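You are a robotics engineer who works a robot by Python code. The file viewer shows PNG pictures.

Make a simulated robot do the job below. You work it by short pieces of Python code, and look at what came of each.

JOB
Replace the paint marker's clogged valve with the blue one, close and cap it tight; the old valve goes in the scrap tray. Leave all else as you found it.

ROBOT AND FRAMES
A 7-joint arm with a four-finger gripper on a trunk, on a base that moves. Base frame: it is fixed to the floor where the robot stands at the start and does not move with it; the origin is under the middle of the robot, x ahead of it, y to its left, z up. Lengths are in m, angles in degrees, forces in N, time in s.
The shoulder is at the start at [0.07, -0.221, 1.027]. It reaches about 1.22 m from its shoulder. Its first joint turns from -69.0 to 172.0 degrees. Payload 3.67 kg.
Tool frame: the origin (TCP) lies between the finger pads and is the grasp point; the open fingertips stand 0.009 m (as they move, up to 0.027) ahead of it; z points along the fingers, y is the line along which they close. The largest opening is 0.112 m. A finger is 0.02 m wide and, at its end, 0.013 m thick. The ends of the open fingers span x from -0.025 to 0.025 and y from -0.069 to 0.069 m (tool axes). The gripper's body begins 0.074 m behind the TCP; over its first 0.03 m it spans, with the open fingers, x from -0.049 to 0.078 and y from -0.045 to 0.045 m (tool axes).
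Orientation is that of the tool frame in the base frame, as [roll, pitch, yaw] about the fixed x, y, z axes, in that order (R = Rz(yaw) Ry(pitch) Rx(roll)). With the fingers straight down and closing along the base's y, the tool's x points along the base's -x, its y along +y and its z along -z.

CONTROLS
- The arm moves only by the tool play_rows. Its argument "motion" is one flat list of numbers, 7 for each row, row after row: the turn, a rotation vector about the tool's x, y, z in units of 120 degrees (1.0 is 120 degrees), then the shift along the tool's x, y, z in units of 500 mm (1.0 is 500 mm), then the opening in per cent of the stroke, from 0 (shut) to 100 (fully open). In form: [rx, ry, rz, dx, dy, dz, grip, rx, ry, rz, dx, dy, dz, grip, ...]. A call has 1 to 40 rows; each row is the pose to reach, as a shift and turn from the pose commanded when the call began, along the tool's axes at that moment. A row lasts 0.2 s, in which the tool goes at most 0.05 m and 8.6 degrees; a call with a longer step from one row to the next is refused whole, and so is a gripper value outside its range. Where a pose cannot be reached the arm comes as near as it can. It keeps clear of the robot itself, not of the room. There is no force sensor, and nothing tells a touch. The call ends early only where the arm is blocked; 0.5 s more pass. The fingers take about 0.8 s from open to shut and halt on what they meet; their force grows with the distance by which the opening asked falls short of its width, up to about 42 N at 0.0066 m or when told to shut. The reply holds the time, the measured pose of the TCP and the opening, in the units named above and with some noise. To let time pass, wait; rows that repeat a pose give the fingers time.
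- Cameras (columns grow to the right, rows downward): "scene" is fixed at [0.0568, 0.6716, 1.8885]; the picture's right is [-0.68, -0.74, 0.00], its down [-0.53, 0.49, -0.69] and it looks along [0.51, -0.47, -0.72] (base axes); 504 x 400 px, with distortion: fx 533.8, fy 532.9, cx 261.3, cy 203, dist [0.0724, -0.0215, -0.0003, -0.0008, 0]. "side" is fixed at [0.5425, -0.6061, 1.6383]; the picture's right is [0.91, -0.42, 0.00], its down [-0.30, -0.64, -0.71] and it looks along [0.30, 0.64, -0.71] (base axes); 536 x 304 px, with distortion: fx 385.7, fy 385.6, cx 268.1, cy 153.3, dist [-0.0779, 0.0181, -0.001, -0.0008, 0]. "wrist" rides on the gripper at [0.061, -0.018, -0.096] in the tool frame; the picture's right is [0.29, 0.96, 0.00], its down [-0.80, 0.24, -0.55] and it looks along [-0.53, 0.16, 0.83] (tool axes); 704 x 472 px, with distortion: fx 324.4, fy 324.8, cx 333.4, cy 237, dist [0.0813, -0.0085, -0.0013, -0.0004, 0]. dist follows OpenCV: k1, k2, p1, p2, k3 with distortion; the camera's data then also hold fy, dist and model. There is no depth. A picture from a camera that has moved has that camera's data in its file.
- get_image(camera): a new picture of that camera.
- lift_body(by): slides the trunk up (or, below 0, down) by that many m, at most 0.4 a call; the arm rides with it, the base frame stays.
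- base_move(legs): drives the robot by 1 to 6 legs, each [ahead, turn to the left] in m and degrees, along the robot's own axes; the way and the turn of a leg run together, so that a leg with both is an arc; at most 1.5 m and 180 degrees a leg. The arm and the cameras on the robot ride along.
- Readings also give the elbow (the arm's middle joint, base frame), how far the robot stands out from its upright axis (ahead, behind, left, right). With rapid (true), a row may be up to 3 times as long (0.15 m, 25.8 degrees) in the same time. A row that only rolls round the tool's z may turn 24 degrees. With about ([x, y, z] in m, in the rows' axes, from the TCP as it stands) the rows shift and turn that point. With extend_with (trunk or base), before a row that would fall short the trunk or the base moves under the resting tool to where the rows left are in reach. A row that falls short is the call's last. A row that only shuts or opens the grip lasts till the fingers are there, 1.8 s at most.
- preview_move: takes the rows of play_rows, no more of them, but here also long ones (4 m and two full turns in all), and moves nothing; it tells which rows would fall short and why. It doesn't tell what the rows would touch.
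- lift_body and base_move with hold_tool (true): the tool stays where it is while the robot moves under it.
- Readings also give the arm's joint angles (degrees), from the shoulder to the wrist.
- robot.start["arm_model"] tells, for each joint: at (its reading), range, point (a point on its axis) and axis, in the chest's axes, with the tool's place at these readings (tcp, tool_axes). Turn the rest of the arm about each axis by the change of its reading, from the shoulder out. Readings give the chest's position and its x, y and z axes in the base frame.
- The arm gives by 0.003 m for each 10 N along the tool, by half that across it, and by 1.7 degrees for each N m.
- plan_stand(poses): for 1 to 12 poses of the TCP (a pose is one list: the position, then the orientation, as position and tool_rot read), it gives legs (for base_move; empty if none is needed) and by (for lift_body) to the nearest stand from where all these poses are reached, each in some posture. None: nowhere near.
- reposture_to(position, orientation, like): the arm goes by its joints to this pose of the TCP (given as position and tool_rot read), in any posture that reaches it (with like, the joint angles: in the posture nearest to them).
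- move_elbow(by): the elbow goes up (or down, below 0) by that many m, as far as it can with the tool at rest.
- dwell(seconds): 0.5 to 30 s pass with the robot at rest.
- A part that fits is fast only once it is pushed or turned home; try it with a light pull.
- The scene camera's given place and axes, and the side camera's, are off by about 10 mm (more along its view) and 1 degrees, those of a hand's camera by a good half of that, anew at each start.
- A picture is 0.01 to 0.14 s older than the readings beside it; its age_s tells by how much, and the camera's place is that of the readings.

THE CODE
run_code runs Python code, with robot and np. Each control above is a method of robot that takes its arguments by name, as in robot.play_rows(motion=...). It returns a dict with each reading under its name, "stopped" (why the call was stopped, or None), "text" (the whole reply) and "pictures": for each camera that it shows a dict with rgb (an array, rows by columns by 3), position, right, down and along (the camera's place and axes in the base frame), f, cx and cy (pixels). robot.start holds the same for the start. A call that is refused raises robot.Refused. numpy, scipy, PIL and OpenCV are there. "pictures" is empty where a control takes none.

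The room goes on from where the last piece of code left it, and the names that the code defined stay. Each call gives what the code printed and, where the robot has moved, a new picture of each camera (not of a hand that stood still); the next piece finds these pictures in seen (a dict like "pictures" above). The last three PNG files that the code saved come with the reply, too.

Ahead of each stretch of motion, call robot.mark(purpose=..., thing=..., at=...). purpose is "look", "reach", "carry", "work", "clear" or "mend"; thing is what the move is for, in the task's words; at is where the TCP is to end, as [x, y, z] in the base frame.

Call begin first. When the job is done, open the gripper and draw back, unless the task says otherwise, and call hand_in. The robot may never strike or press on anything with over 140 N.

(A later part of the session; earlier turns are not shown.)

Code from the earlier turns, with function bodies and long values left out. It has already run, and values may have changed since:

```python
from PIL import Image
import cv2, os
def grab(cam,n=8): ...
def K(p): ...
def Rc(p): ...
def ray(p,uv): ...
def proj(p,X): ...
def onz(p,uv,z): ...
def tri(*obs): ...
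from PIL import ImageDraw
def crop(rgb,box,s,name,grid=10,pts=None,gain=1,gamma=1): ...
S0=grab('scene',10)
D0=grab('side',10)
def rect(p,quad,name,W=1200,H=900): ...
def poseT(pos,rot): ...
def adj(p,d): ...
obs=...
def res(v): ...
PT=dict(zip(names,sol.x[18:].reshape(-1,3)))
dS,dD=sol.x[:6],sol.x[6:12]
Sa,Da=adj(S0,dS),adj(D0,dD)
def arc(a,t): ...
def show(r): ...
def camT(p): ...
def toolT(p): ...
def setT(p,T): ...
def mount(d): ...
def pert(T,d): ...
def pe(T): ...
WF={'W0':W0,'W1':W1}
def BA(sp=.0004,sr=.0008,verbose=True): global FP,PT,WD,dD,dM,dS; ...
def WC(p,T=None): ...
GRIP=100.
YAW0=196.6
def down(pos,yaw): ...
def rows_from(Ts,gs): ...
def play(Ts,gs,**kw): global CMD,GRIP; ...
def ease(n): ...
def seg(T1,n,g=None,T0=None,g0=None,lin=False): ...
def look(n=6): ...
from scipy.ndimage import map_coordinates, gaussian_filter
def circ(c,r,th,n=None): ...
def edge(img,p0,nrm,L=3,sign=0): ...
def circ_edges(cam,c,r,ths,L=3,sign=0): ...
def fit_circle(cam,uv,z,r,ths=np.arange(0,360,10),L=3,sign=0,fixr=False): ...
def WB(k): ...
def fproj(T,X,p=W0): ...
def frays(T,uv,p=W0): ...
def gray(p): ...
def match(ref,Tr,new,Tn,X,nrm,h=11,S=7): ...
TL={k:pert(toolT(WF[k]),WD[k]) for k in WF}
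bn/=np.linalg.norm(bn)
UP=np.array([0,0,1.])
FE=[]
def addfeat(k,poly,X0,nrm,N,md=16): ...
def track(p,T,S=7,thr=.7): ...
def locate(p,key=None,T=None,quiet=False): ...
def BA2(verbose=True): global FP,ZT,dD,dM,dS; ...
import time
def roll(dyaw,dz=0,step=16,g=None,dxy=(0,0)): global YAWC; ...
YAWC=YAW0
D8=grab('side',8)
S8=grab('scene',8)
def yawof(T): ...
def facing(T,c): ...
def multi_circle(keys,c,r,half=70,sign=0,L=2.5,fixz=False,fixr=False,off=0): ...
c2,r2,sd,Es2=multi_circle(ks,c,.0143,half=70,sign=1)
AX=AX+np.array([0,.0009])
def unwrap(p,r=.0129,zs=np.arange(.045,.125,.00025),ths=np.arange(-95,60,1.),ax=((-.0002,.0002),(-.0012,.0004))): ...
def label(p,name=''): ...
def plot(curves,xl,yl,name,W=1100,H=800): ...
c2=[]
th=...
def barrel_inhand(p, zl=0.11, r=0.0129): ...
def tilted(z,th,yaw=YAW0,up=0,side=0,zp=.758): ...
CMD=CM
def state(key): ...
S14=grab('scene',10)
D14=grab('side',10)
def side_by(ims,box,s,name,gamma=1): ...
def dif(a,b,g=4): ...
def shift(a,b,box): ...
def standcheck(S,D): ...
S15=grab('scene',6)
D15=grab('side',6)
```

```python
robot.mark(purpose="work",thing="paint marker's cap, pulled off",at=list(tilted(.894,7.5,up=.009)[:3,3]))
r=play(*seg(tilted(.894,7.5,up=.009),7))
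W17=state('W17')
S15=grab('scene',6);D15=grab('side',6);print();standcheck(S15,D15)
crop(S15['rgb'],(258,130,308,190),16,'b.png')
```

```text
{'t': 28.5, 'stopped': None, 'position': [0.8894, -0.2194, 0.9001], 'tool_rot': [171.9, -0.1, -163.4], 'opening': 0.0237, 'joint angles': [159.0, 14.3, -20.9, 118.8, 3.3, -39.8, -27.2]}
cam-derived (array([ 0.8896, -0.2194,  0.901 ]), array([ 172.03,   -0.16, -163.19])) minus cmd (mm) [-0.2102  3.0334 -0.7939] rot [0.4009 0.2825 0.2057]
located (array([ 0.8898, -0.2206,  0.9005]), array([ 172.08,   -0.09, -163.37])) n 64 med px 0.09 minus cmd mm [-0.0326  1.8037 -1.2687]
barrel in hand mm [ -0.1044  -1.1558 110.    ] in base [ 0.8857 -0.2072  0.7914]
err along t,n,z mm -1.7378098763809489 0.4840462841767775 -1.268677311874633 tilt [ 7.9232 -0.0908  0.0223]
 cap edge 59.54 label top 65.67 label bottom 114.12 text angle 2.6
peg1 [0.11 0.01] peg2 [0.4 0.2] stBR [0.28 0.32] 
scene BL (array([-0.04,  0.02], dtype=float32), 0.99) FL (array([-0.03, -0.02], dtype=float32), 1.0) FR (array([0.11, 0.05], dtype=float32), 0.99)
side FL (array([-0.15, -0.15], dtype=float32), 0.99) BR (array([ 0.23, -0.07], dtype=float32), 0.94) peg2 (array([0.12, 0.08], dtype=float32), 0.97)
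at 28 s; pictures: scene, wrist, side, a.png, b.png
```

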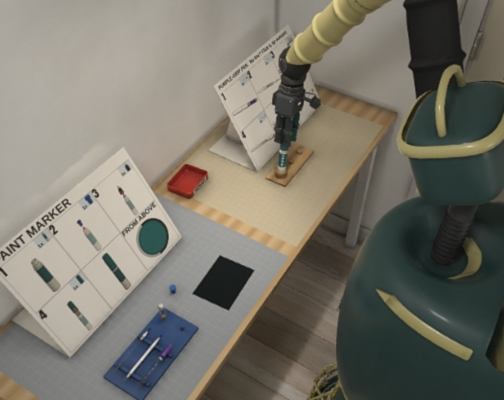

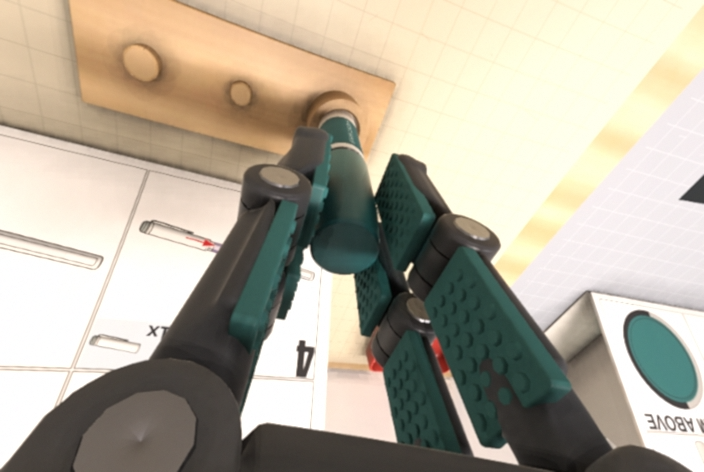

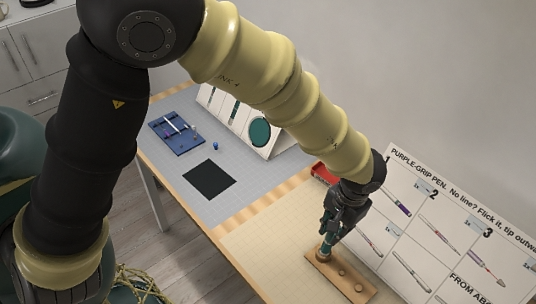

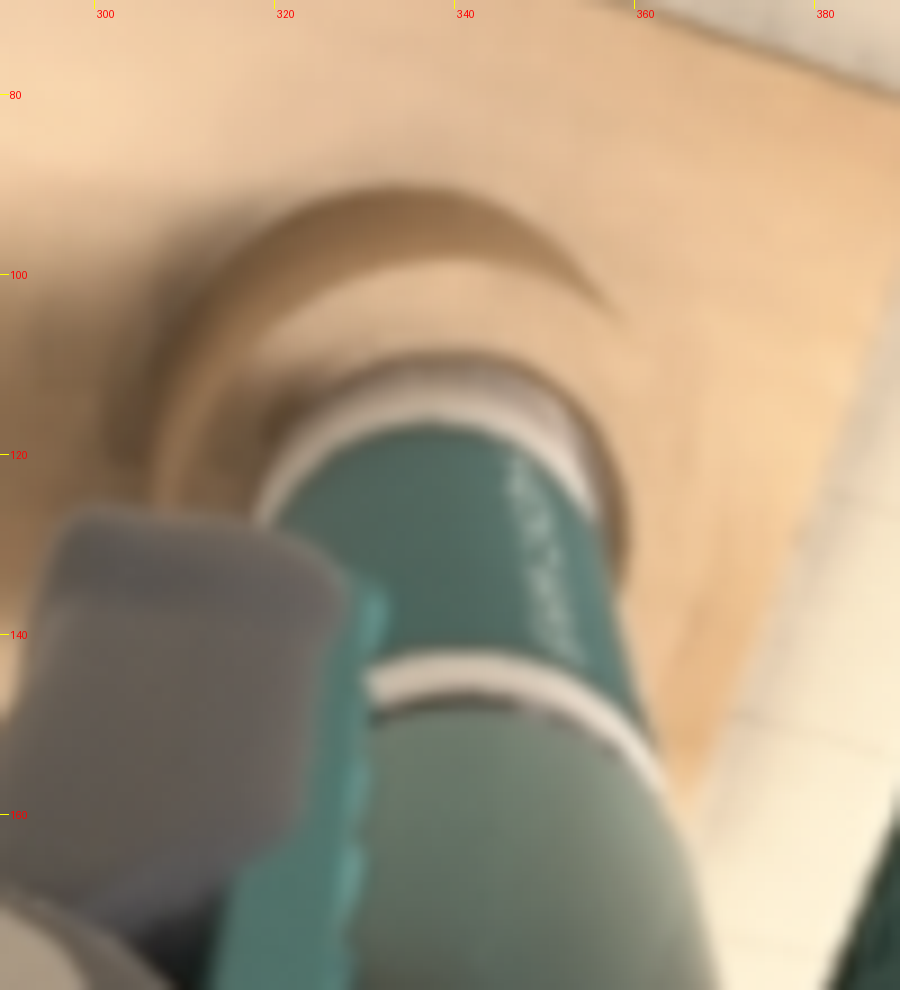

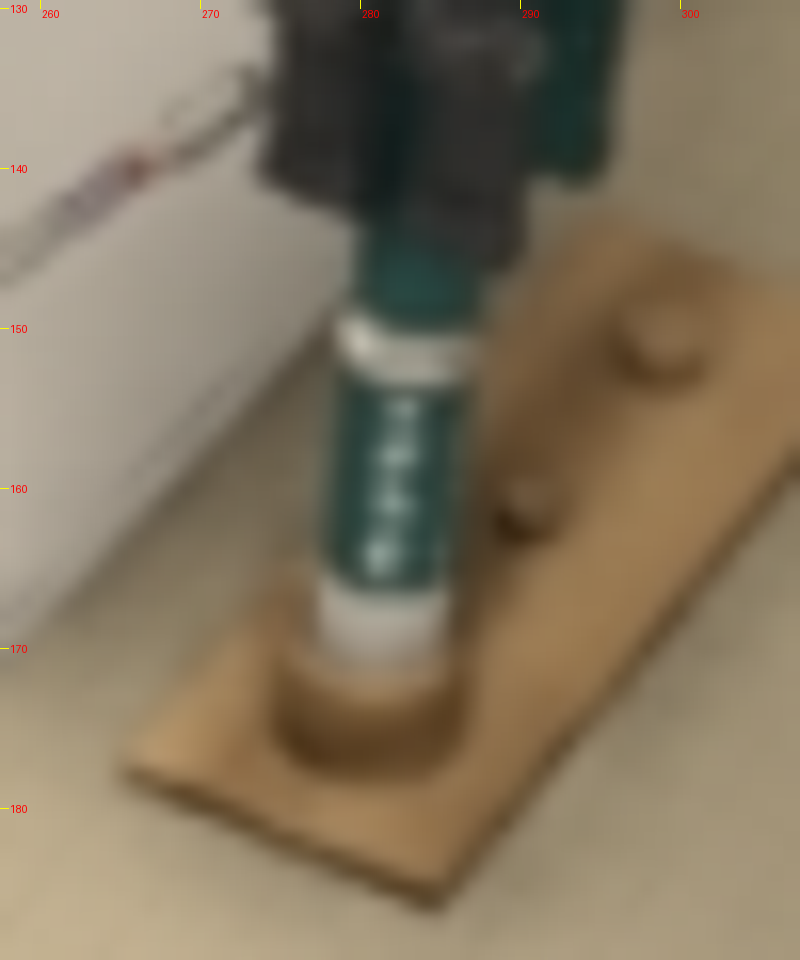

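```python
robot.mark(purpose="work",thing="paint marker's cap, pulled off",at=[*AX,.962])
prof=[(.011,7.4),(.014,7.2),(.017,6.8),(.021,6.0),(.026,4.6),(.032,3.0),(.039,1.5),(.047,.4),(.055,0),(.062,0),(.067,0),(.068,0)]
r=play([tilted(.894,t,up=u) for u,t in prof],[0]*len(prof))
W18=look();T18=locate(W18,'W18')
crop(W18['rgb'],(290,70,390,180),9,'a.png',grid=20,gamma=.8)
S18=grab('scene',10);D18=grab('side',10)
crop(S18['rgb'],(258,120,308,190),14,'b.png');crop(D18['rgb'],(300,205,350,275),14,'c.png')
```

```text
{'t': 31.5, 'stopped': None, 'position': [0.8839, -0.2038, 0.9604], 'tool_rot': [179.9, 0.1, -163.5], 'opening': 0.0237, 'joint angles': [162.7, 5.0, -20.9, 119.5, 2.5, -42.4, -23.1]}
cam-derived (array([ 0.8858, -0.2048,  0.9617]), array([ 179.99,    0.18, -163.54])) minus cmd (mm) [ 1.4162 -0.5007 -0.3471] rot [ 0.0569 -0.1674 -0.1382]
located (array([ 0.8858, -0.2041,  0.9611]), array([ 179.95,    0.22, -163.54])) n 78 med px 0.08 minus cmd mm [ 1.4047  0.156  -0.8691]
at 31 s; pictures: scene, wrist, side, a.png, b.png, c.png
```

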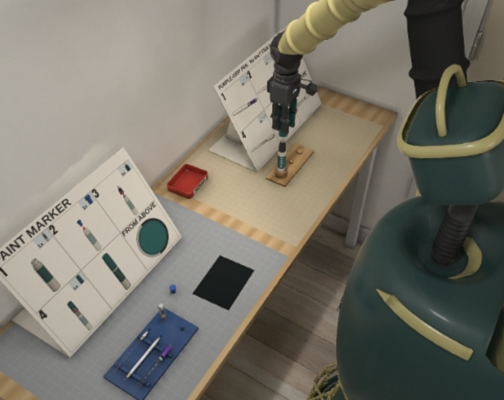

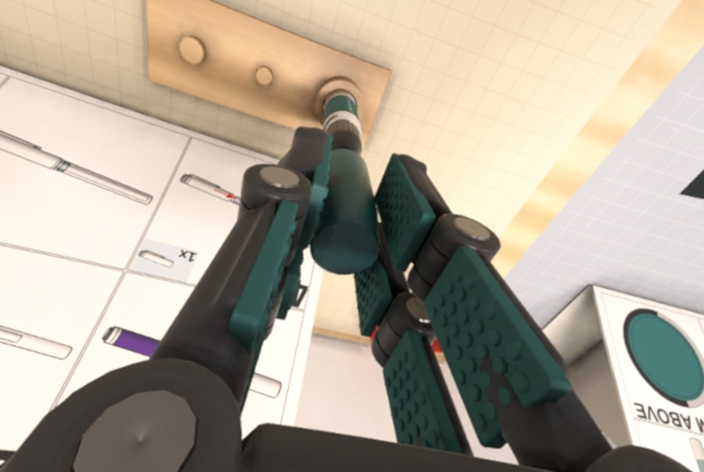

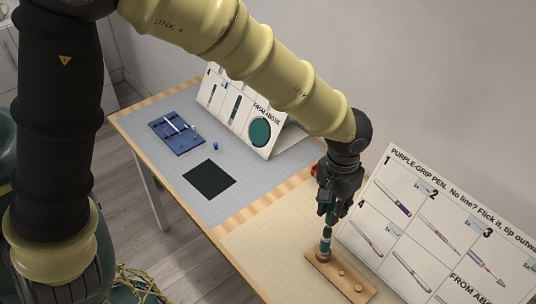

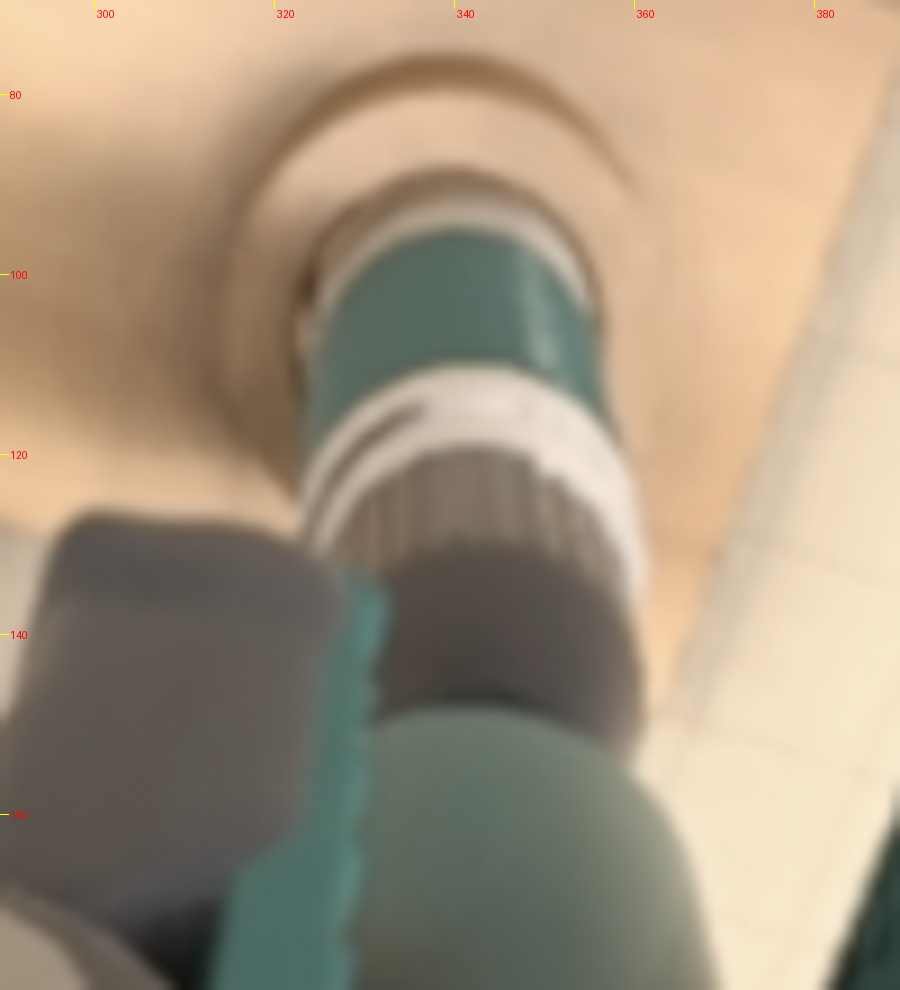

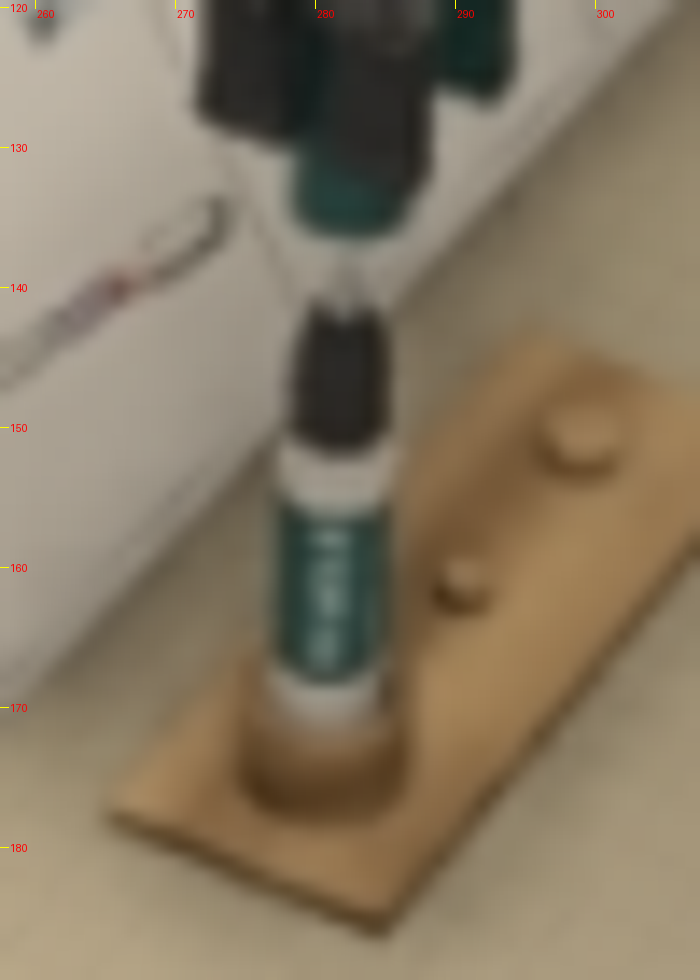

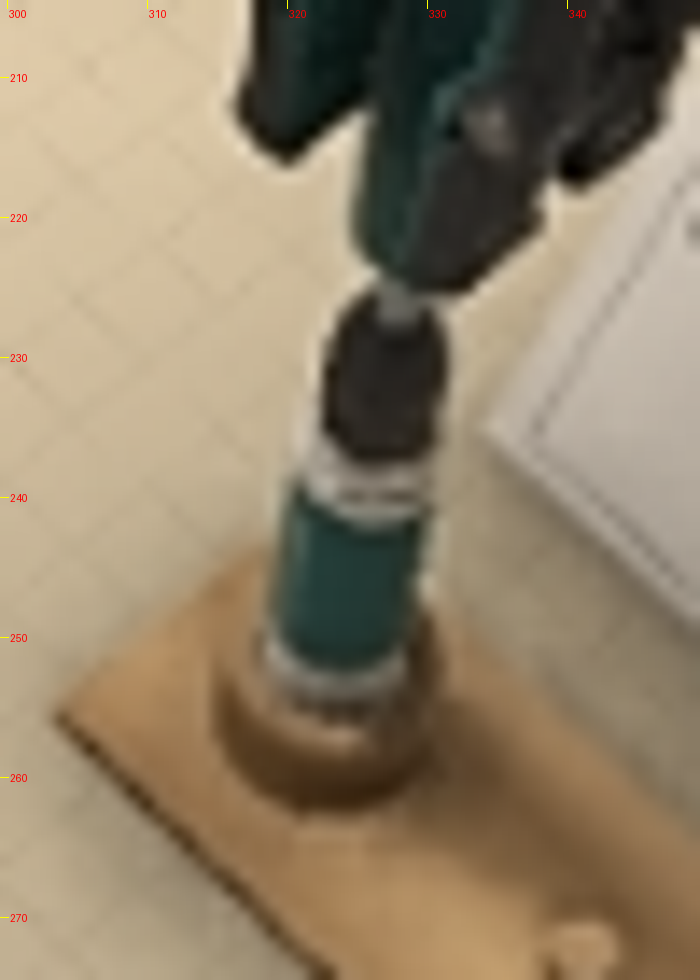

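```python
from scipy.interpolate import BSpline
def path(pts,n,yaw=None,g=None,gspan=(0,1),yspan=(0,1)):
    global YAWC
    P_=np.array([CMD[:3,3]]+[np.array(p,float) for p in pts]);k=min(2,len(P_)-1);m=len(P_)
    kn=np.r_[[0]*k,np.linspace(0,1,m-k+1),[1]*k];sp=BSpline(kn,P_,k);u=np.linspace(0,1,600);C=sp(u)
    s=np.r_[0,np.cumsum(np.linalg.norm(np.diff(C,axis=0),axis=1))];s/=s[-1]
    t=np.arange(1,n+1)/n;e=.35*t+.65*ease(n);Q=np.c_[[np.interp(e,s,C[:,i]) for i in range(3)]].T
    yaw=YAWC if yaw is None else yaw;g=GRIP if g is None else g
    fr=lambda sp_:np.clip((t-sp_[0])/(sp_[1]-sp_[0]),0,1)
    Ts=[down(q,YAWC+(yaw-YAWC)*a) for q,a in zip(Q,fr(yspan))];gs=list(GRIP+(g-GRIP)*fr(gspan))
    st=np.linalg.norm(np.diff(np.vstack([CMD[:3,3],Q]),axis=0),axis=1).max();dy=abs(yaw-YAWC)*np.diff(np.r_[0,fr(yspan)]).max()
    print('max step',round(st,4),'max turn',round(dy,1));assert st<.05 and dy<8.6
    YAWC=yaw;return Ts,gs
PG2=np.array([.9161,-.3200])
robot.mark(purpose="carry",thing="paint marker's cap to the large peg",at=[*PG2,.802])
r=play(*path([[*(AX*.35+PG2*.65),.968],[*PG2,.93],[*PG2,.822]],10))
W19=look();T19=locate(W19,'W19')
crop(W19['rgb'],(280,80,410,200),7,'a.png',grid=20,gamma=.8)
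```

```text
max step 0.0305 max turn 0.0
{'t': 34.0, 'stopped': None, 'position': [0.9157, -0.3181, 0.8222], 'tool_rot': [179.9, 0.1, -163.5], 'opening': 0.0237, 'joint angles': [150.7, 18.0, -26.6, 115.5, -2.2, -30.4, -29.7]}
cam-derived (array([ 0.9169, -0.3172,  0.8227]), array([ 180.  ,    0.21, -163.48])) minus cmd (mm) [0.8292 2.7628 0.6835] rot [ 0.0608 -0.1976 -0.0771]
located (array([ 0.9159, -0.319 ,  0.8225]), array([-179.97,    0.24, -163.57])) n 25 med px 0.17 minus cmd mm [-0.1849  0.9546  0.4756]
at 34 s; pictures: scene, wrist, side, a.png
```

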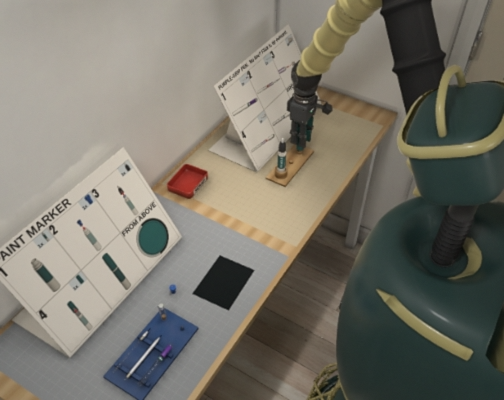

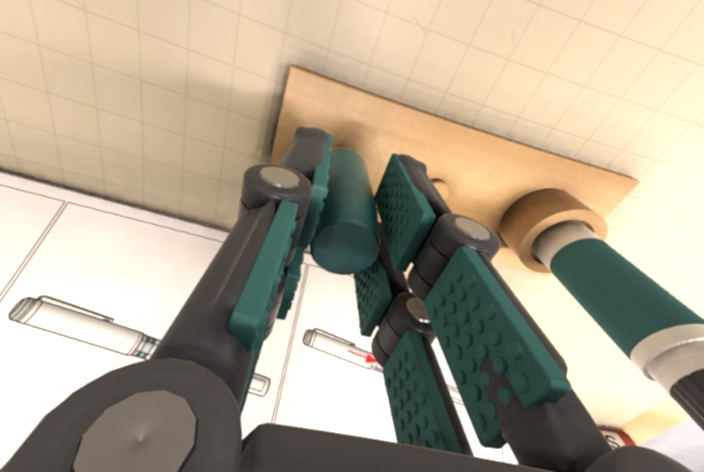

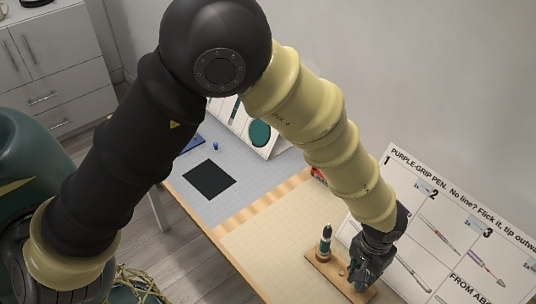

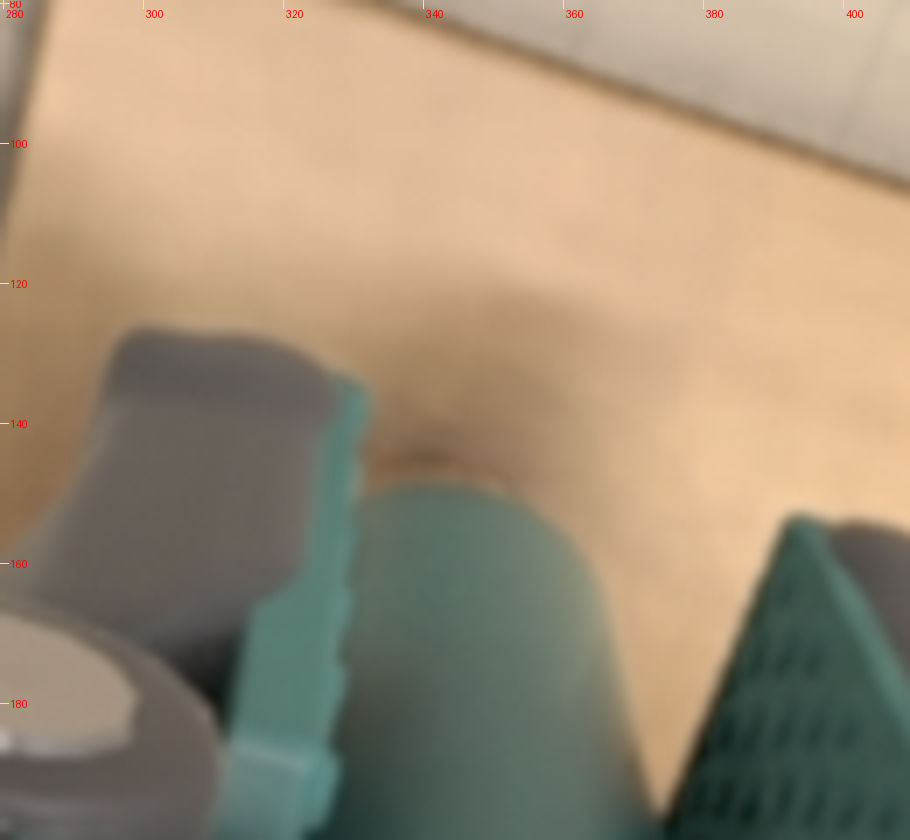

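```python
PG2=PG2+np.array([.0007,0])
r=play(*seg(down([*PG2,.8008],YAW0),5))
W20=look();T20=locate(W20,'W20')
crop(W20['rgb'],(280,80,410,200),7,'a.png',grid=20,gamma=.8)
```

```text
{'t': 35.2, 'stopped': None, 'position': [0.9159, -0.3169, 0.8023], 'tool_rot': [179.9, 0.0, -163.5], 'opening': 0.0237, 'joint angles': [148.7, 18.8, -26.1, 115.3, -2.2, -28.6, -29.6]}
cam-derived (array([ 0.9179, -0.3166,  0.802 ]), array([ 179.97,    0.14, -163.47])) minus cmd (mm) [1.107  3.3771 1.2203] rot [ 0.0666 -0.1261 -0.0722]
located (array([ 0.9172, -0.3189,  0.8021]), array([-179.92,    0.23, -163.58])) n 15 med px 0.22 minus cmd mm [0.4437 1.0912 1.2773]
at 35 s; pictures: scene, wrist, side, a.png
```

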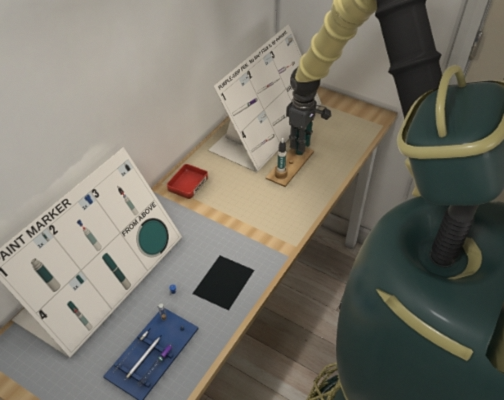

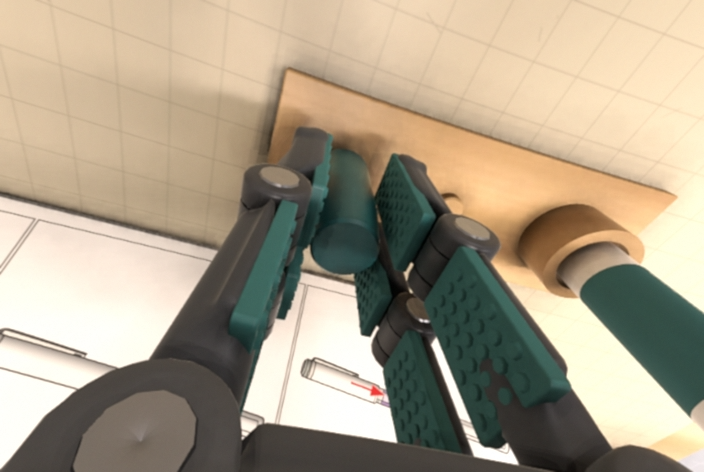

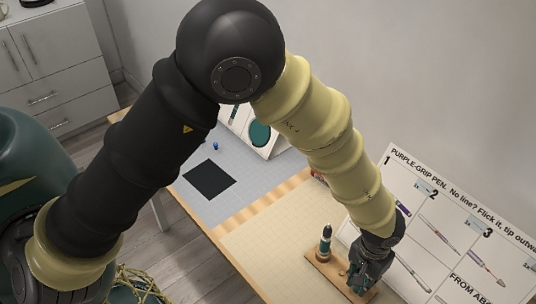

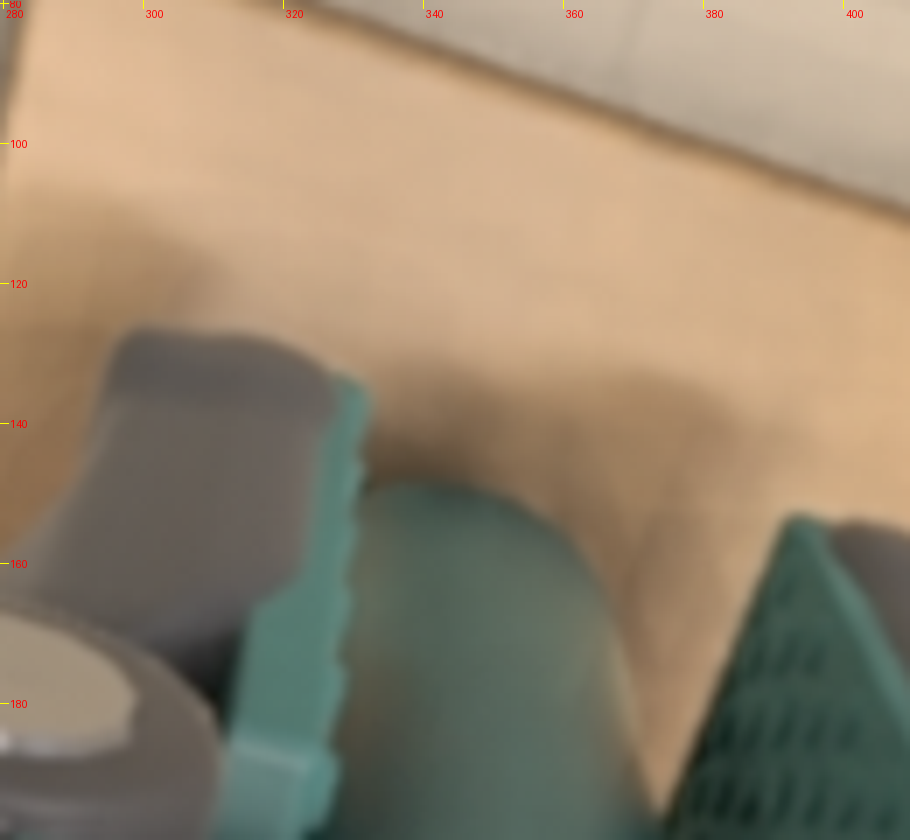

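```python
ZTv=np.array([0,0,ZT])
addfeat('W19',[(5,5),(690,5),(690,170),(290,50),(255,160),(230,200),(5,150)],ZTv,UP,45,28)
addfeat('W19',[(5,185),(190,240),(140,350),(5,440)],PT['bx'],bn,8,20)
addfeat('W12',[(490,5),(690,5),(690,50),(510,205),(420,130)],ZTv,UP,20,22)
addfeat('W12',[(30,100),(230,110),(260,130),(215,230),(30,210)],ZTv,UP,10,22)
addfeat('W12',[(5,5),(260,5),(225,85),(5,45)],PT['bx'],bn,5,16)
addfeat('W10',[(385,5),(620,5),(640,215),(520,250),(430,140)],ZTv,UP,25,24)
addfeat('W10',[(5,5),(120,5),(230,165),(215,250),(160,330),(5,400)],PT['bx'],bn,14,20)
def retrack(keys=None):
    M=mount(dM)
    for k in keys or list(WF):
        o=track(WF[k],TL[k],4,thr=.75)
        for i in o:
            if np.linalg.norm(fproj(TL[k]@M,FE[i]['X'])[0]-o[i])<2.0: FE[i]['obs'][k]=o[i]
retrack()
for f in FE:
    if abs(f['X'][2]-.7458)<.002 and f['n'] is UP: f['obs']={f['ref']:f['obs'][f['ref']]}
keep=['W0','W1','W2','W3','W7','W10','W12','W16','W18','W19','W20']
WFall=dict(WF);WF={k:WFall[k] for k in keep}
saved=[dict(f['obs']) for f in FE]
for f in FE: f['obs']={k:v for k,v in f['obs'].items() if k in keep}
t=time.time();BA2();print(time.time()-t);WF=WFall;Mt=mount(dM)
```

```text
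cost 116.87732258631048 1174
dM [-0.0026 -0.0029  0.0046 -0.0017 -0.0026  0.0039] [0.0005 0.0002 0.001  0.0009 0.0011 0.0015]
fing [0.0248 0.0051 0.74   0.0563 0.009  0.0229 0.0262 0.0183 0.0266]
top [ 0.8852 -0.2023  0.8984]
peg1 [ 0.9026 -0.2653  0.7528]
peg2 [ 0.9171 -0.3183  0.7562]
stFL [ 0.8424 -0.179   0.7461]
valve [0.7693 0.2985 0.7615]
W0 (array([ 0.5776, -0.454 ,  1.0793]), array([-179.98,    0.04, -179.88])) top in tool [-0.308   0.2511  0.181 ]
W1 (array([ 0.8909, -0.2396,  1.08  ]), array([-179.97,    0.09, -163.38])) top in tool [-0.0049  0.0375  0.1816]
W2 (array([ 0.8849, -0.203 ,  0.9392]), array([ 179.81,   -0.15, -163.36])) top in tool [-0.0006  0.0004  0.0409]
W3 (array([ 0.8861, -0.2014,  0.8939]), array([ 179.76,   -0.17, -163.32])) top in tool [ 0.0011 -0.0006 -0.0045]
W7 (array([ 0.8856, -0.2039,  0.8944]), array([ 179.82,   -0.05, -115.47])) top in tool [-0.0012  0.0011 -0.0039]
W10 (array([ 0.8854, -0.2034,  0.8943]), array([-179.9 ,   -0.05, -123.63])) top in tool [-0.0008  0.0008 -0.0041]
W12 (array([ 0.8857, -0.2029,  0.894 ]), array([-179.75,   -0.05,  -59.59])) top in tool [-0.0007  0.0001 -0.0044]
W16 (array([ 0.8907, -0.2182,  0.8946]), array([ 172.97,   -0.24, -163.29])) top in tool [ 0.0006  0.0172 -0.0017]
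W18 (array([ 0.8858, -0.2037,  0.9613]), array([ 179.95,    0.19, -163.51])) top in tool [0.0004 0.0014 0.0629]
W19 (array([ 0.9161, -0.3184,  0.8227]), array([-179.99,    0.23, -163.53])) top in tool [-0.0037  0.12   -0.0757]
W20 (array([ 0.9176, -0.3183,  0.8022]), array([-179.98,    0.17, -163.52])) top in tool [-0.0022  0.1204 -0.0962]
45.19401836395264
at 35 s; pictures: none, as the robot has not moved
```

```python
for k in WF:
    if k not in keep: TL[k]=locate(WF[k],T=None,quiet=True)
c,r_,sd,_=multi_circle(['W2','W3','W7','W10','W18','W19','W20'],[.8857,-.2028,.770],.0147,half=60,sign=1);print('socket inner',c,r_,sd)
c,r_,sd,_=multi_circle(['W18','W19','W20'],[.8857,-.2028,.7842],.0129,half=60,sign=1);print('label bottom',c,r_,sd)
c1,r_,sd,_=multi_circle(['W18','W19'],[.8857,-.2028,.8335],.0129,half=50,sign=-1);print('label top',c1,r_,sd)
c2,r2,sd,_=multi_circle(['W18','W19'],[.8857,-.2028,.850],.0105,half=50,sign=1);print('head bottom',c2,r2,sd)
Sa,Da=adj(S0,dS),adj(D0,dD);Sa['rgb']=S18['rgb'];Da['rgb']=D18['rgb']
th=np.radians(np.arange(0,360,15));cs=[(.8335,.0129),(.8382,.0127),(c2[2],r2),(.866,r2),(.880,.006),(.892,.001)]
mk=lambda cam:np.vstack([proj(cam,circ([c1[0],c1[1],z],r,th)) for z,r in cs])
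crop(W18['rgb'],(310,85,375,160),13,'a.png',gamma=.8,pts=mk(WC(W18,TL['W18'])))
crop(S18['rgb'],(270,130,295,165),28,'b.png',gamma=.8,pts=mk(Sa))
crop(W19['rgb'],(604,300,704,450),7,'c.png',gamma=.8,pts=mk(WC(W19,TL['W19'])))
```

```text
socket inner [ 0.8856 -0.2026  0.7722] 0.014761270491867304 0.000141270612517769
label bottom [ 0.8852 -0.2019  0.7847] 0.012314928626701867 8.694973936541478e-05
Traceback (most recent call last):
  File "code44", line 6, in <module>
    c1,r_,sd,_=multi_circle(['W18','W19'],[.8857,-.2028,.8335],.0129,half=50,sign=-1);print('label top',c1,r_,sd)
               ~~~~~~~~~~~~^^^^^^^^^^^^^^^^^^^^^^^^^^^^^^^^^^^^^^^^^^^^^^^^^^^^^^^^^^
  File "code25", line 18, in multi_circle
    s=least_squares(res,np.r_[c,r],loss='soft_l1',f_scale=.0002,x_scale=.001);c=s.x[:3];r=s.x[3]
  File "code25", line 15, in res
    T=TL[k]@mount(dM);d=frays(T,Es[k]);Q=T[:3,3]+d*((v[2]-T[2,3])/d[:,2])[:,None]
                        ~~~~~^^^^^^^^^
  File "code18", line 6, in frays
    x=cv2.undistortPointsIter(np.array(uv,float).reshape(-1,1,2),K(p),np.array(p['dist']),None,None,(3,30,1e-9))[:,0]
      ~~~~~~~~~~~~~~~~~~~~~~~^^^^^^^^^^^^^^^^^^^^^^^^^^^^^^^^^^^^^^^^^^^^^^^^^^^^^^^^^^^^^^^^^^^^^^^^^^^^^^^^^^^
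cv2.error: OpenCV(4.12.0) /io/opencv/modules/calib3d/src/undistort.dispatch.cpp:347: error: (-215:Assertion failed) CV_IS_MAT(_src) && CV_IS_MAT(_dst) && (_src->rows == 1 || _src->cols == 1) && (_dst->rows == 1 || _dst->cols == 1) && _src->cols + _src->rows - 1 == _dst->rows + _dst->cols - 1 && (CV_MAT_TYPE(_src->type) == CV_32FC2 || CV_MAT_TYPE(_src->type) == CV_64FC2) && (CV_MAT_TYPE(_dst->type) == CV_32FC2 || CV_MAT_TYPE(_dst->type) == CV_64FC2) in function 'cvUndistortPointsInternal'
at 35 s; pictures: none, as the robot has not moved
```

```python
BX=np.array([.8852,-.2019])
def ruler(cam,box,s,name,ax,zs,rs,half=90,gamma=.7):
    crop(cam['rgb'],box,s,name,gamma=gamma);im=Image.open(name);d=ImageDraw.Draw(im);o=cam['position'];a=np.arctan2(o[1]-ax[1],o[0]-ax[0])
    for z,r in zip(zs,rs):
        u=(proj(cam,circ([ax[0],ax[1],z],r,a+np.radians(np.arange(-half,half+1,10))))-box[:2]+.5)*s
        for x,y in u: d.ellipse([x-1.2,y-1.2,x+1.2,y+1.2],fill=(255,0,255))
        d.text(tuple(u[0]+[3,0]),'%.3f'%z,fill=(255,0,0))
    im.save(name)
zs=[.830,.835,.840,.845,.850,.855,.860,.865,.870,.880,.890];rs=[.0124]*2+[.0113]*2+[.0105]*5+[.006,.001]
ruler(WC(W19,TL['W19']),(604,300,704,450),7,'a.png',BX,zs,rs)
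ruler(WC(W18,TL['W18']),(310,85,375,160),13,'b.png',BX,zs,rs)
Sa=adj(S0,dS);Sa['rgb']=S18['rgb'];Da=adj(D0,dD);Da['rgb']=grab('side',10)['rgb']
ruler(Da,(312,215,342,250),28,'c.png',BX,zs,rs)
```

```text
at 35 s; pictures: a.png, b.png, c.png
```

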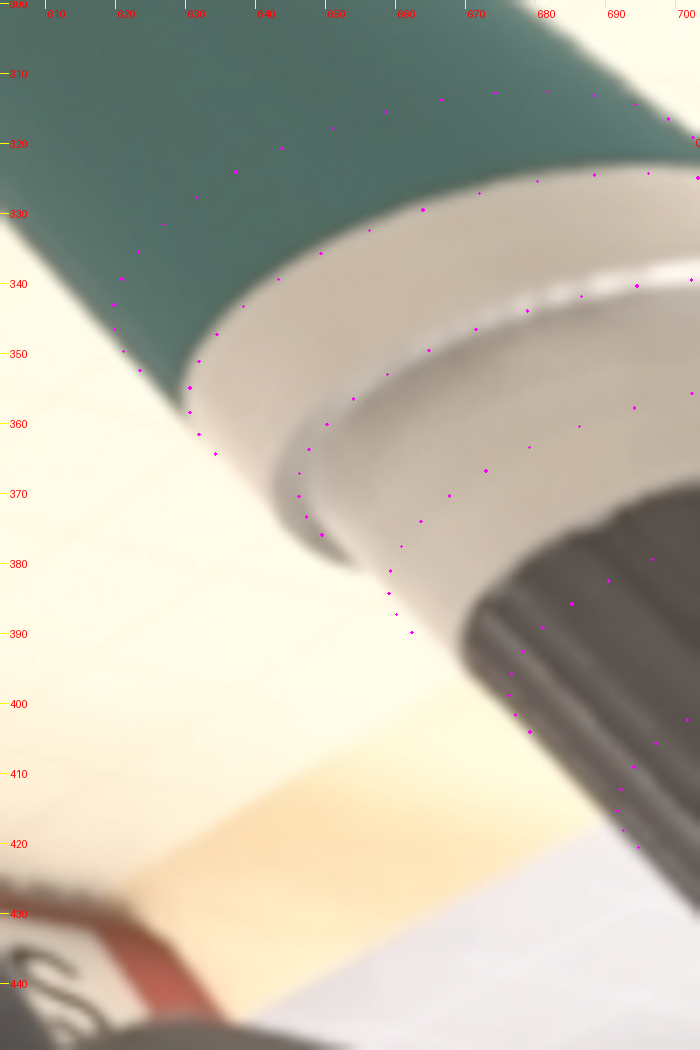

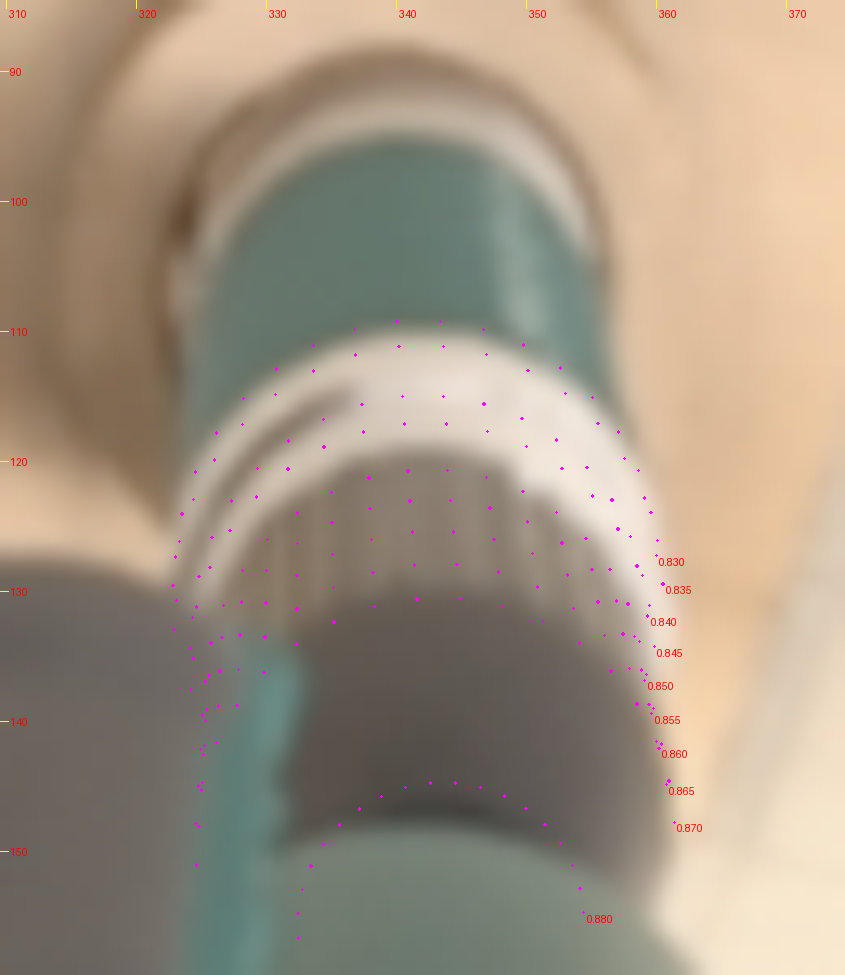

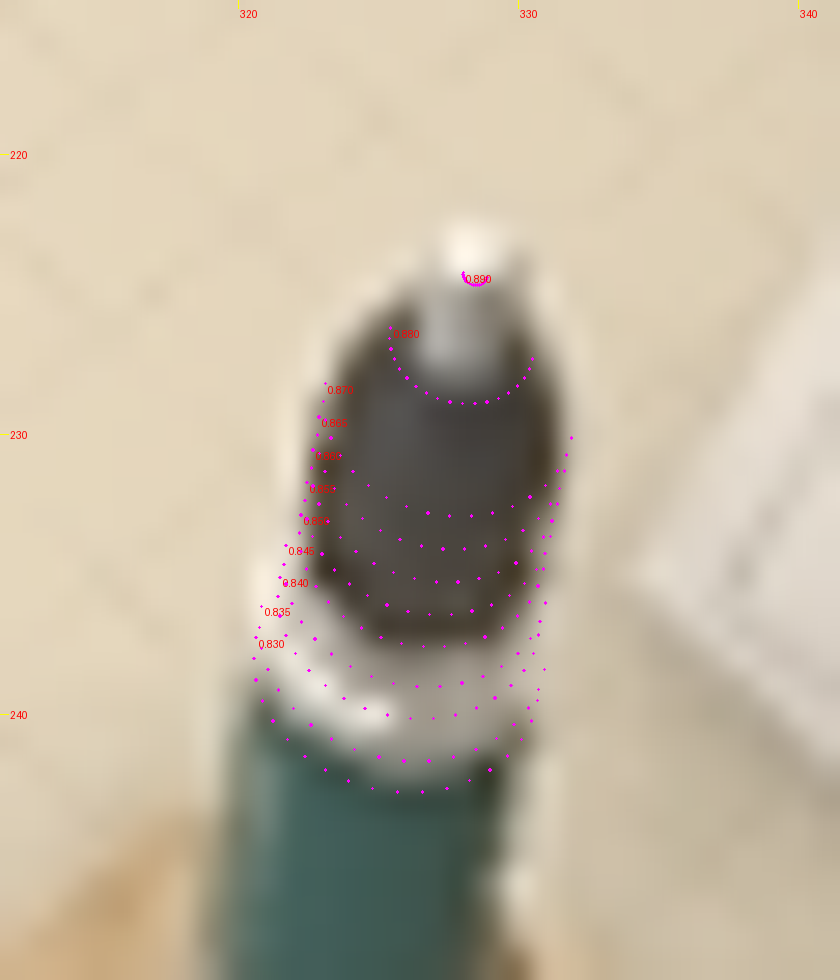

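```python
def prev(Ts):
    try: return robot.preview_move(motion=rows_from(Ts,[30]*len(Ts)))['text']
    except robot.Refused as e: return 'refused '+str(e)
H=np.array([.8843,-.2030])
for y0,y1 in((16.6,376.6),(-10,400),(30,420)):
    Ts=[down([*PG2,.86],YAW0)]+[down([*H,.94],y) for y in np.linspace(YAW0,y0,6)[1:]]+[down([*H,.878],y0)]+[down([*H,.878],y) for y in np.linspace(y0,y1,13)[1:]]
    print(y0,y1,prev(Ts))
```

```text
16.6 376.6 every row is in reach
-10 400 every row is in reach
30 420 every row is in reach
at 35 s; pictures: scene, wrist, side
```

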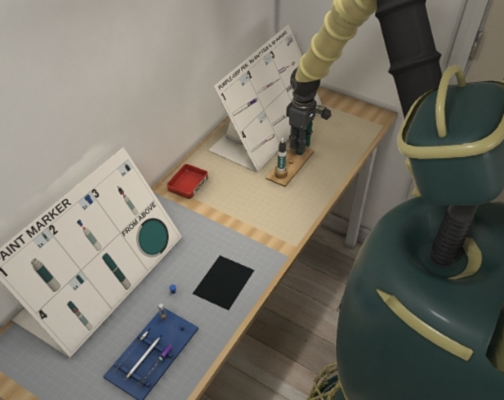

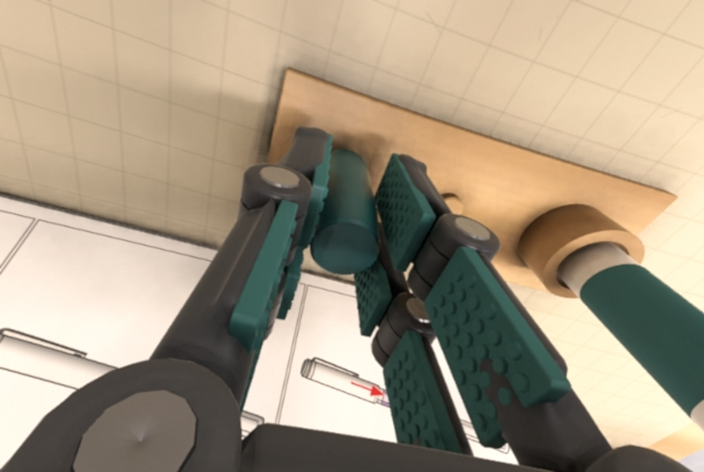

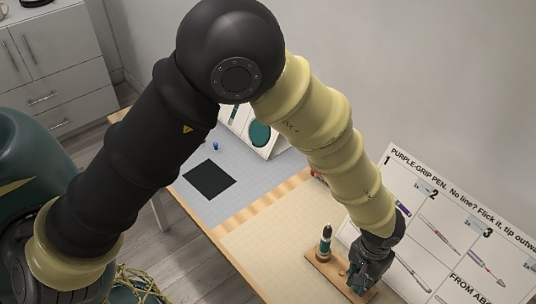

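```python
CAPPOSE=CMD.copy()
robot.mark(purpose="clear",thing="paint marker's cap on its peg",at=[*PG2,.85])
r=play([CMD.copy()],[32])
robot.mark(purpose="reach",thing="paint marker's nib head",at=[*H,.878])
r=play(*path([[*PG2,.87],[*PG2,.945],[*(H*.75+PG2*.25),.948],[*H,.932]],25,yaw=16.6,yspan=(.14,1)))
W21=look();T21=locate(W21,'W21')
crop(W21['rgb'],(280,70,410,220),7,'a.png',grid=20,gamma=.8)
```

```text
{'t': 36.0, 'stopped': None, 'position': [0.9173, -0.3179, 0.7992], 'tool_rot': [179.9, 0.0, -163.5], 'opening': 0.0356, 'joint angles': [148.6, 18.9, -26.0, 115.3, -2.2, -28.5, -29.7]}
max step 0.0133 max turn 8.4
{'t': 41.4, 'stopped': None, 'position': [0.8848, -0.2005, 0.932], 'tool_rot': [-179.9, 0.0, 16.6], 'opening': 0.0356, 'joint angles': [149.9, -14.0, -36.1, 120.3, 38.5, -48.2, 124.4]}
cam-derived (array([ 0.8853, -0.2015,  0.9326]), array([-179.98,    0.12,   16.52])) minus cmd (mm) [0.9883 1.5201 0.5873] rot [-0.0142  0.1252 -0.0825]
located (array([ 0.8867, -0.2014,  0.9325]), array([179.95,   0.01,  16.58])) n 60 med px 0.08 minus cmd mm [2.394  1.6174 0.5353]
at 41 s; pictures: scene, wrist, side, a.png
```

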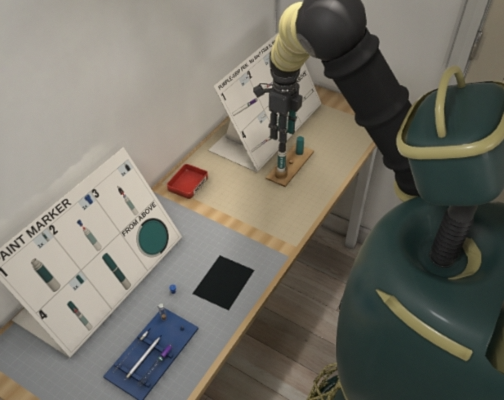

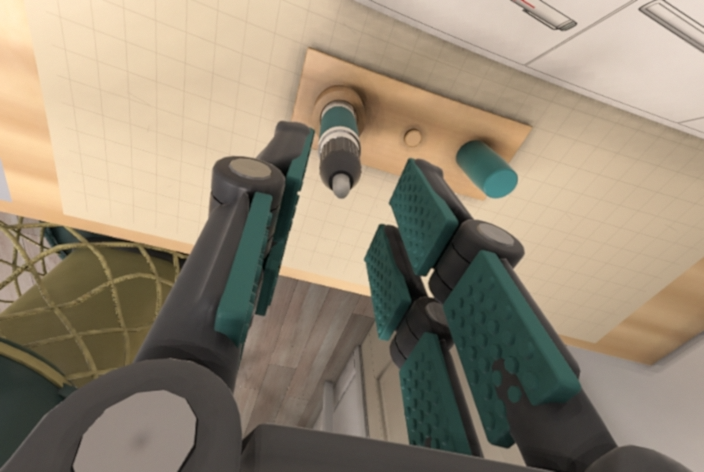

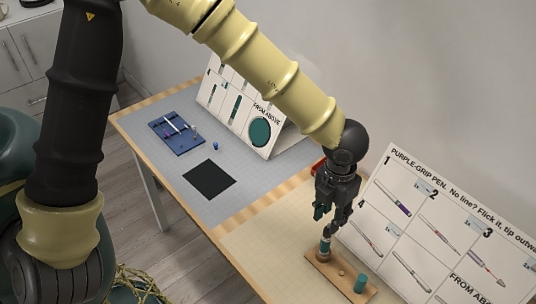

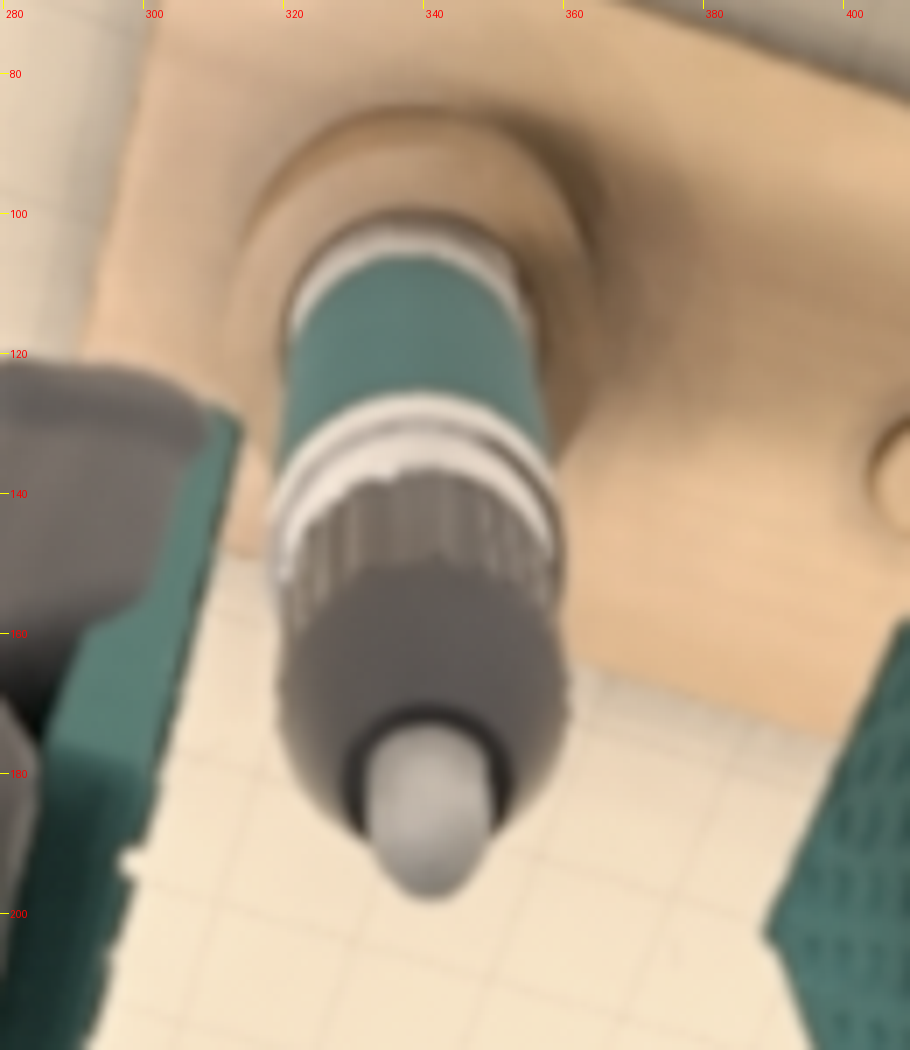

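```python
def runBA(keys):
    global WF,Mt,keep
    keep=keys;WFall=dict(WF);WF={k:WFall[k] for k in keys}
    for f in FE: f['obs']={k:v for k,v in f['obs'].items() if k in keys or k==f['ref']}
    try: BA2(verbose=False)
    finally: WF=WFall
    Mt=mount(dM);print('dM',dM,'ZT',ZT,FP)
    for n in('top','peg1','peg2','valve'): print(n,PT[n])
    for k in keys: print(k,pe(TL[k]))
c,rr,u,sd,E=fit_circle(WC(W21,T21),proj(WC(W21,T21),PT['peg1'])[0],PT['peg1'][2],.006,sign=-1);print(c,rr,u);obs['peg1']['W21']=tuple(u)
addfeat('W21',[(540,140),(690,150),(690,230),(620,300),(520,210)],ZTv,UP,14,22)
addfeat('W21',[(400,5),(700,5),(700,115),(520,60)],PT['bx'],bn,10,16)
retrack(['W0','W1','W2','W3','W7','W10','W12','W16','W18','W19','W20','W21'])
for f in FE:
    if abs(f['X'][2]-.7458)<.002 and f['n'] is UP: f['obs']={f['ref']:f['obs'][f['ref']]}
runBA(['W0','W1','W2','W3','W10','W12','W16','W18','W19','W20','W21'])
ks=['W18','W19','W21']
for nm,c0,r0,sg in(('label bottom',.7847,.0124,1),('label top',.8342,.0124,-1),('head bottom',.848,.0105,1)):
    try: print(nm,multi_circle(ks if nm=='label bottom' else ['W18','W21'],[*BX,c0],r0,half=60,sign=sg)[:3])
    except Exception as e: print(nm,'fail')
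print(multi_circle(['W2','W3','W10','W18','W19','W21'],[.8856,-.2026,.772],.0147,half=60,sign=1)[:3])
zs=[.8342,.839,.848,.868,.883,.894];rs=[.0124,.0124,.0105,.0105,.0055,.001]
ruler(WC(W21,TL['W21']),(305,90,375,210),9,'a.png',BX,zs,rs,half=180)
```

```text
[ 0.903  -0.265   0.7528] 0.006077788256575955 [412.6896 137.8608]
dM [-0.0026 -0.003   0.0044 -0.0022 -0.0018  0.0038] ZT 0.7404159245193771 [0.0248 0.0051 0.7404 0.0564 0.009  0.0229 0.0263 0.0183 0.0266]
top [ 0.8852 -0.2024  0.8985]
peg1 [ 0.9025 -0.2653  0.7525]
peg2 [ 0.9169 -0.3183  0.7564]
valve [0.7693 0.2984 0.7617]
W0 (array([ 0.5777, -0.4542,  1.0794]), array([-179.97,    0.05, -179.88]))
W1 (array([ 0.8912, -0.2397,  1.0799]), array([-179.97,    0.08, -163.39]))
W2 (array([ 0.885 , -0.203 ,  0.9392]), array([ 179.82,   -0.15, -163.38]))
W3 (array([ 0.8861, -0.2014,  0.8938]), array([ 179.77,   -0.17, -163.34]))
W10 (array([ 0.8854, -0.2033,  0.8942]), array([-179.91,   -0.03, -123.65]))
W12 (array([ 0.8854, -0.2029,  0.894 ]), array([-179.72,   -0.01,  -59.59]))
W16 (array([ 0.8907, -0.2182,  0.8945]), array([ 172.97,   -0.24, -163.31]))
W18 (array([ 0.8859, -0.2037,  0.9612]), array([ 179.95,    0.18, -163.53]))
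W19 (array([ 0.916 , -0.3183,  0.8226]), array([-180.  ,    0.24, -163.54]))
W20 (array([ 0.9175, -0.3182,  0.8022]), array([-179.98,    0.17, -163.53]))
W21 (array([ 0.8864, -0.2016,  0.9325]), array([180.  ,   0.08,  16.55]))
label bottom (array([ 0.885, -0.202,  0.785]), np.float64(0.012207264696200034), np.float64(9.270153474874318e-05))
label top (array([ 0.885 , -0.2022,  0.8358]), np.float64(0.01282633880253566), np.float64(5.372664573957759e-05))
head bottom (array([ 0.885 , -0.2022,  0.847 ]), np.float64(0.010437693538048232), np.float64(0.00014706537065168327))
(array([ 0.8853, -0.2027,  0.7726]), np.float64(0.014622511985856538), np.float64(0.00015032062897725923))
at 41 s; pictures: a.png
```

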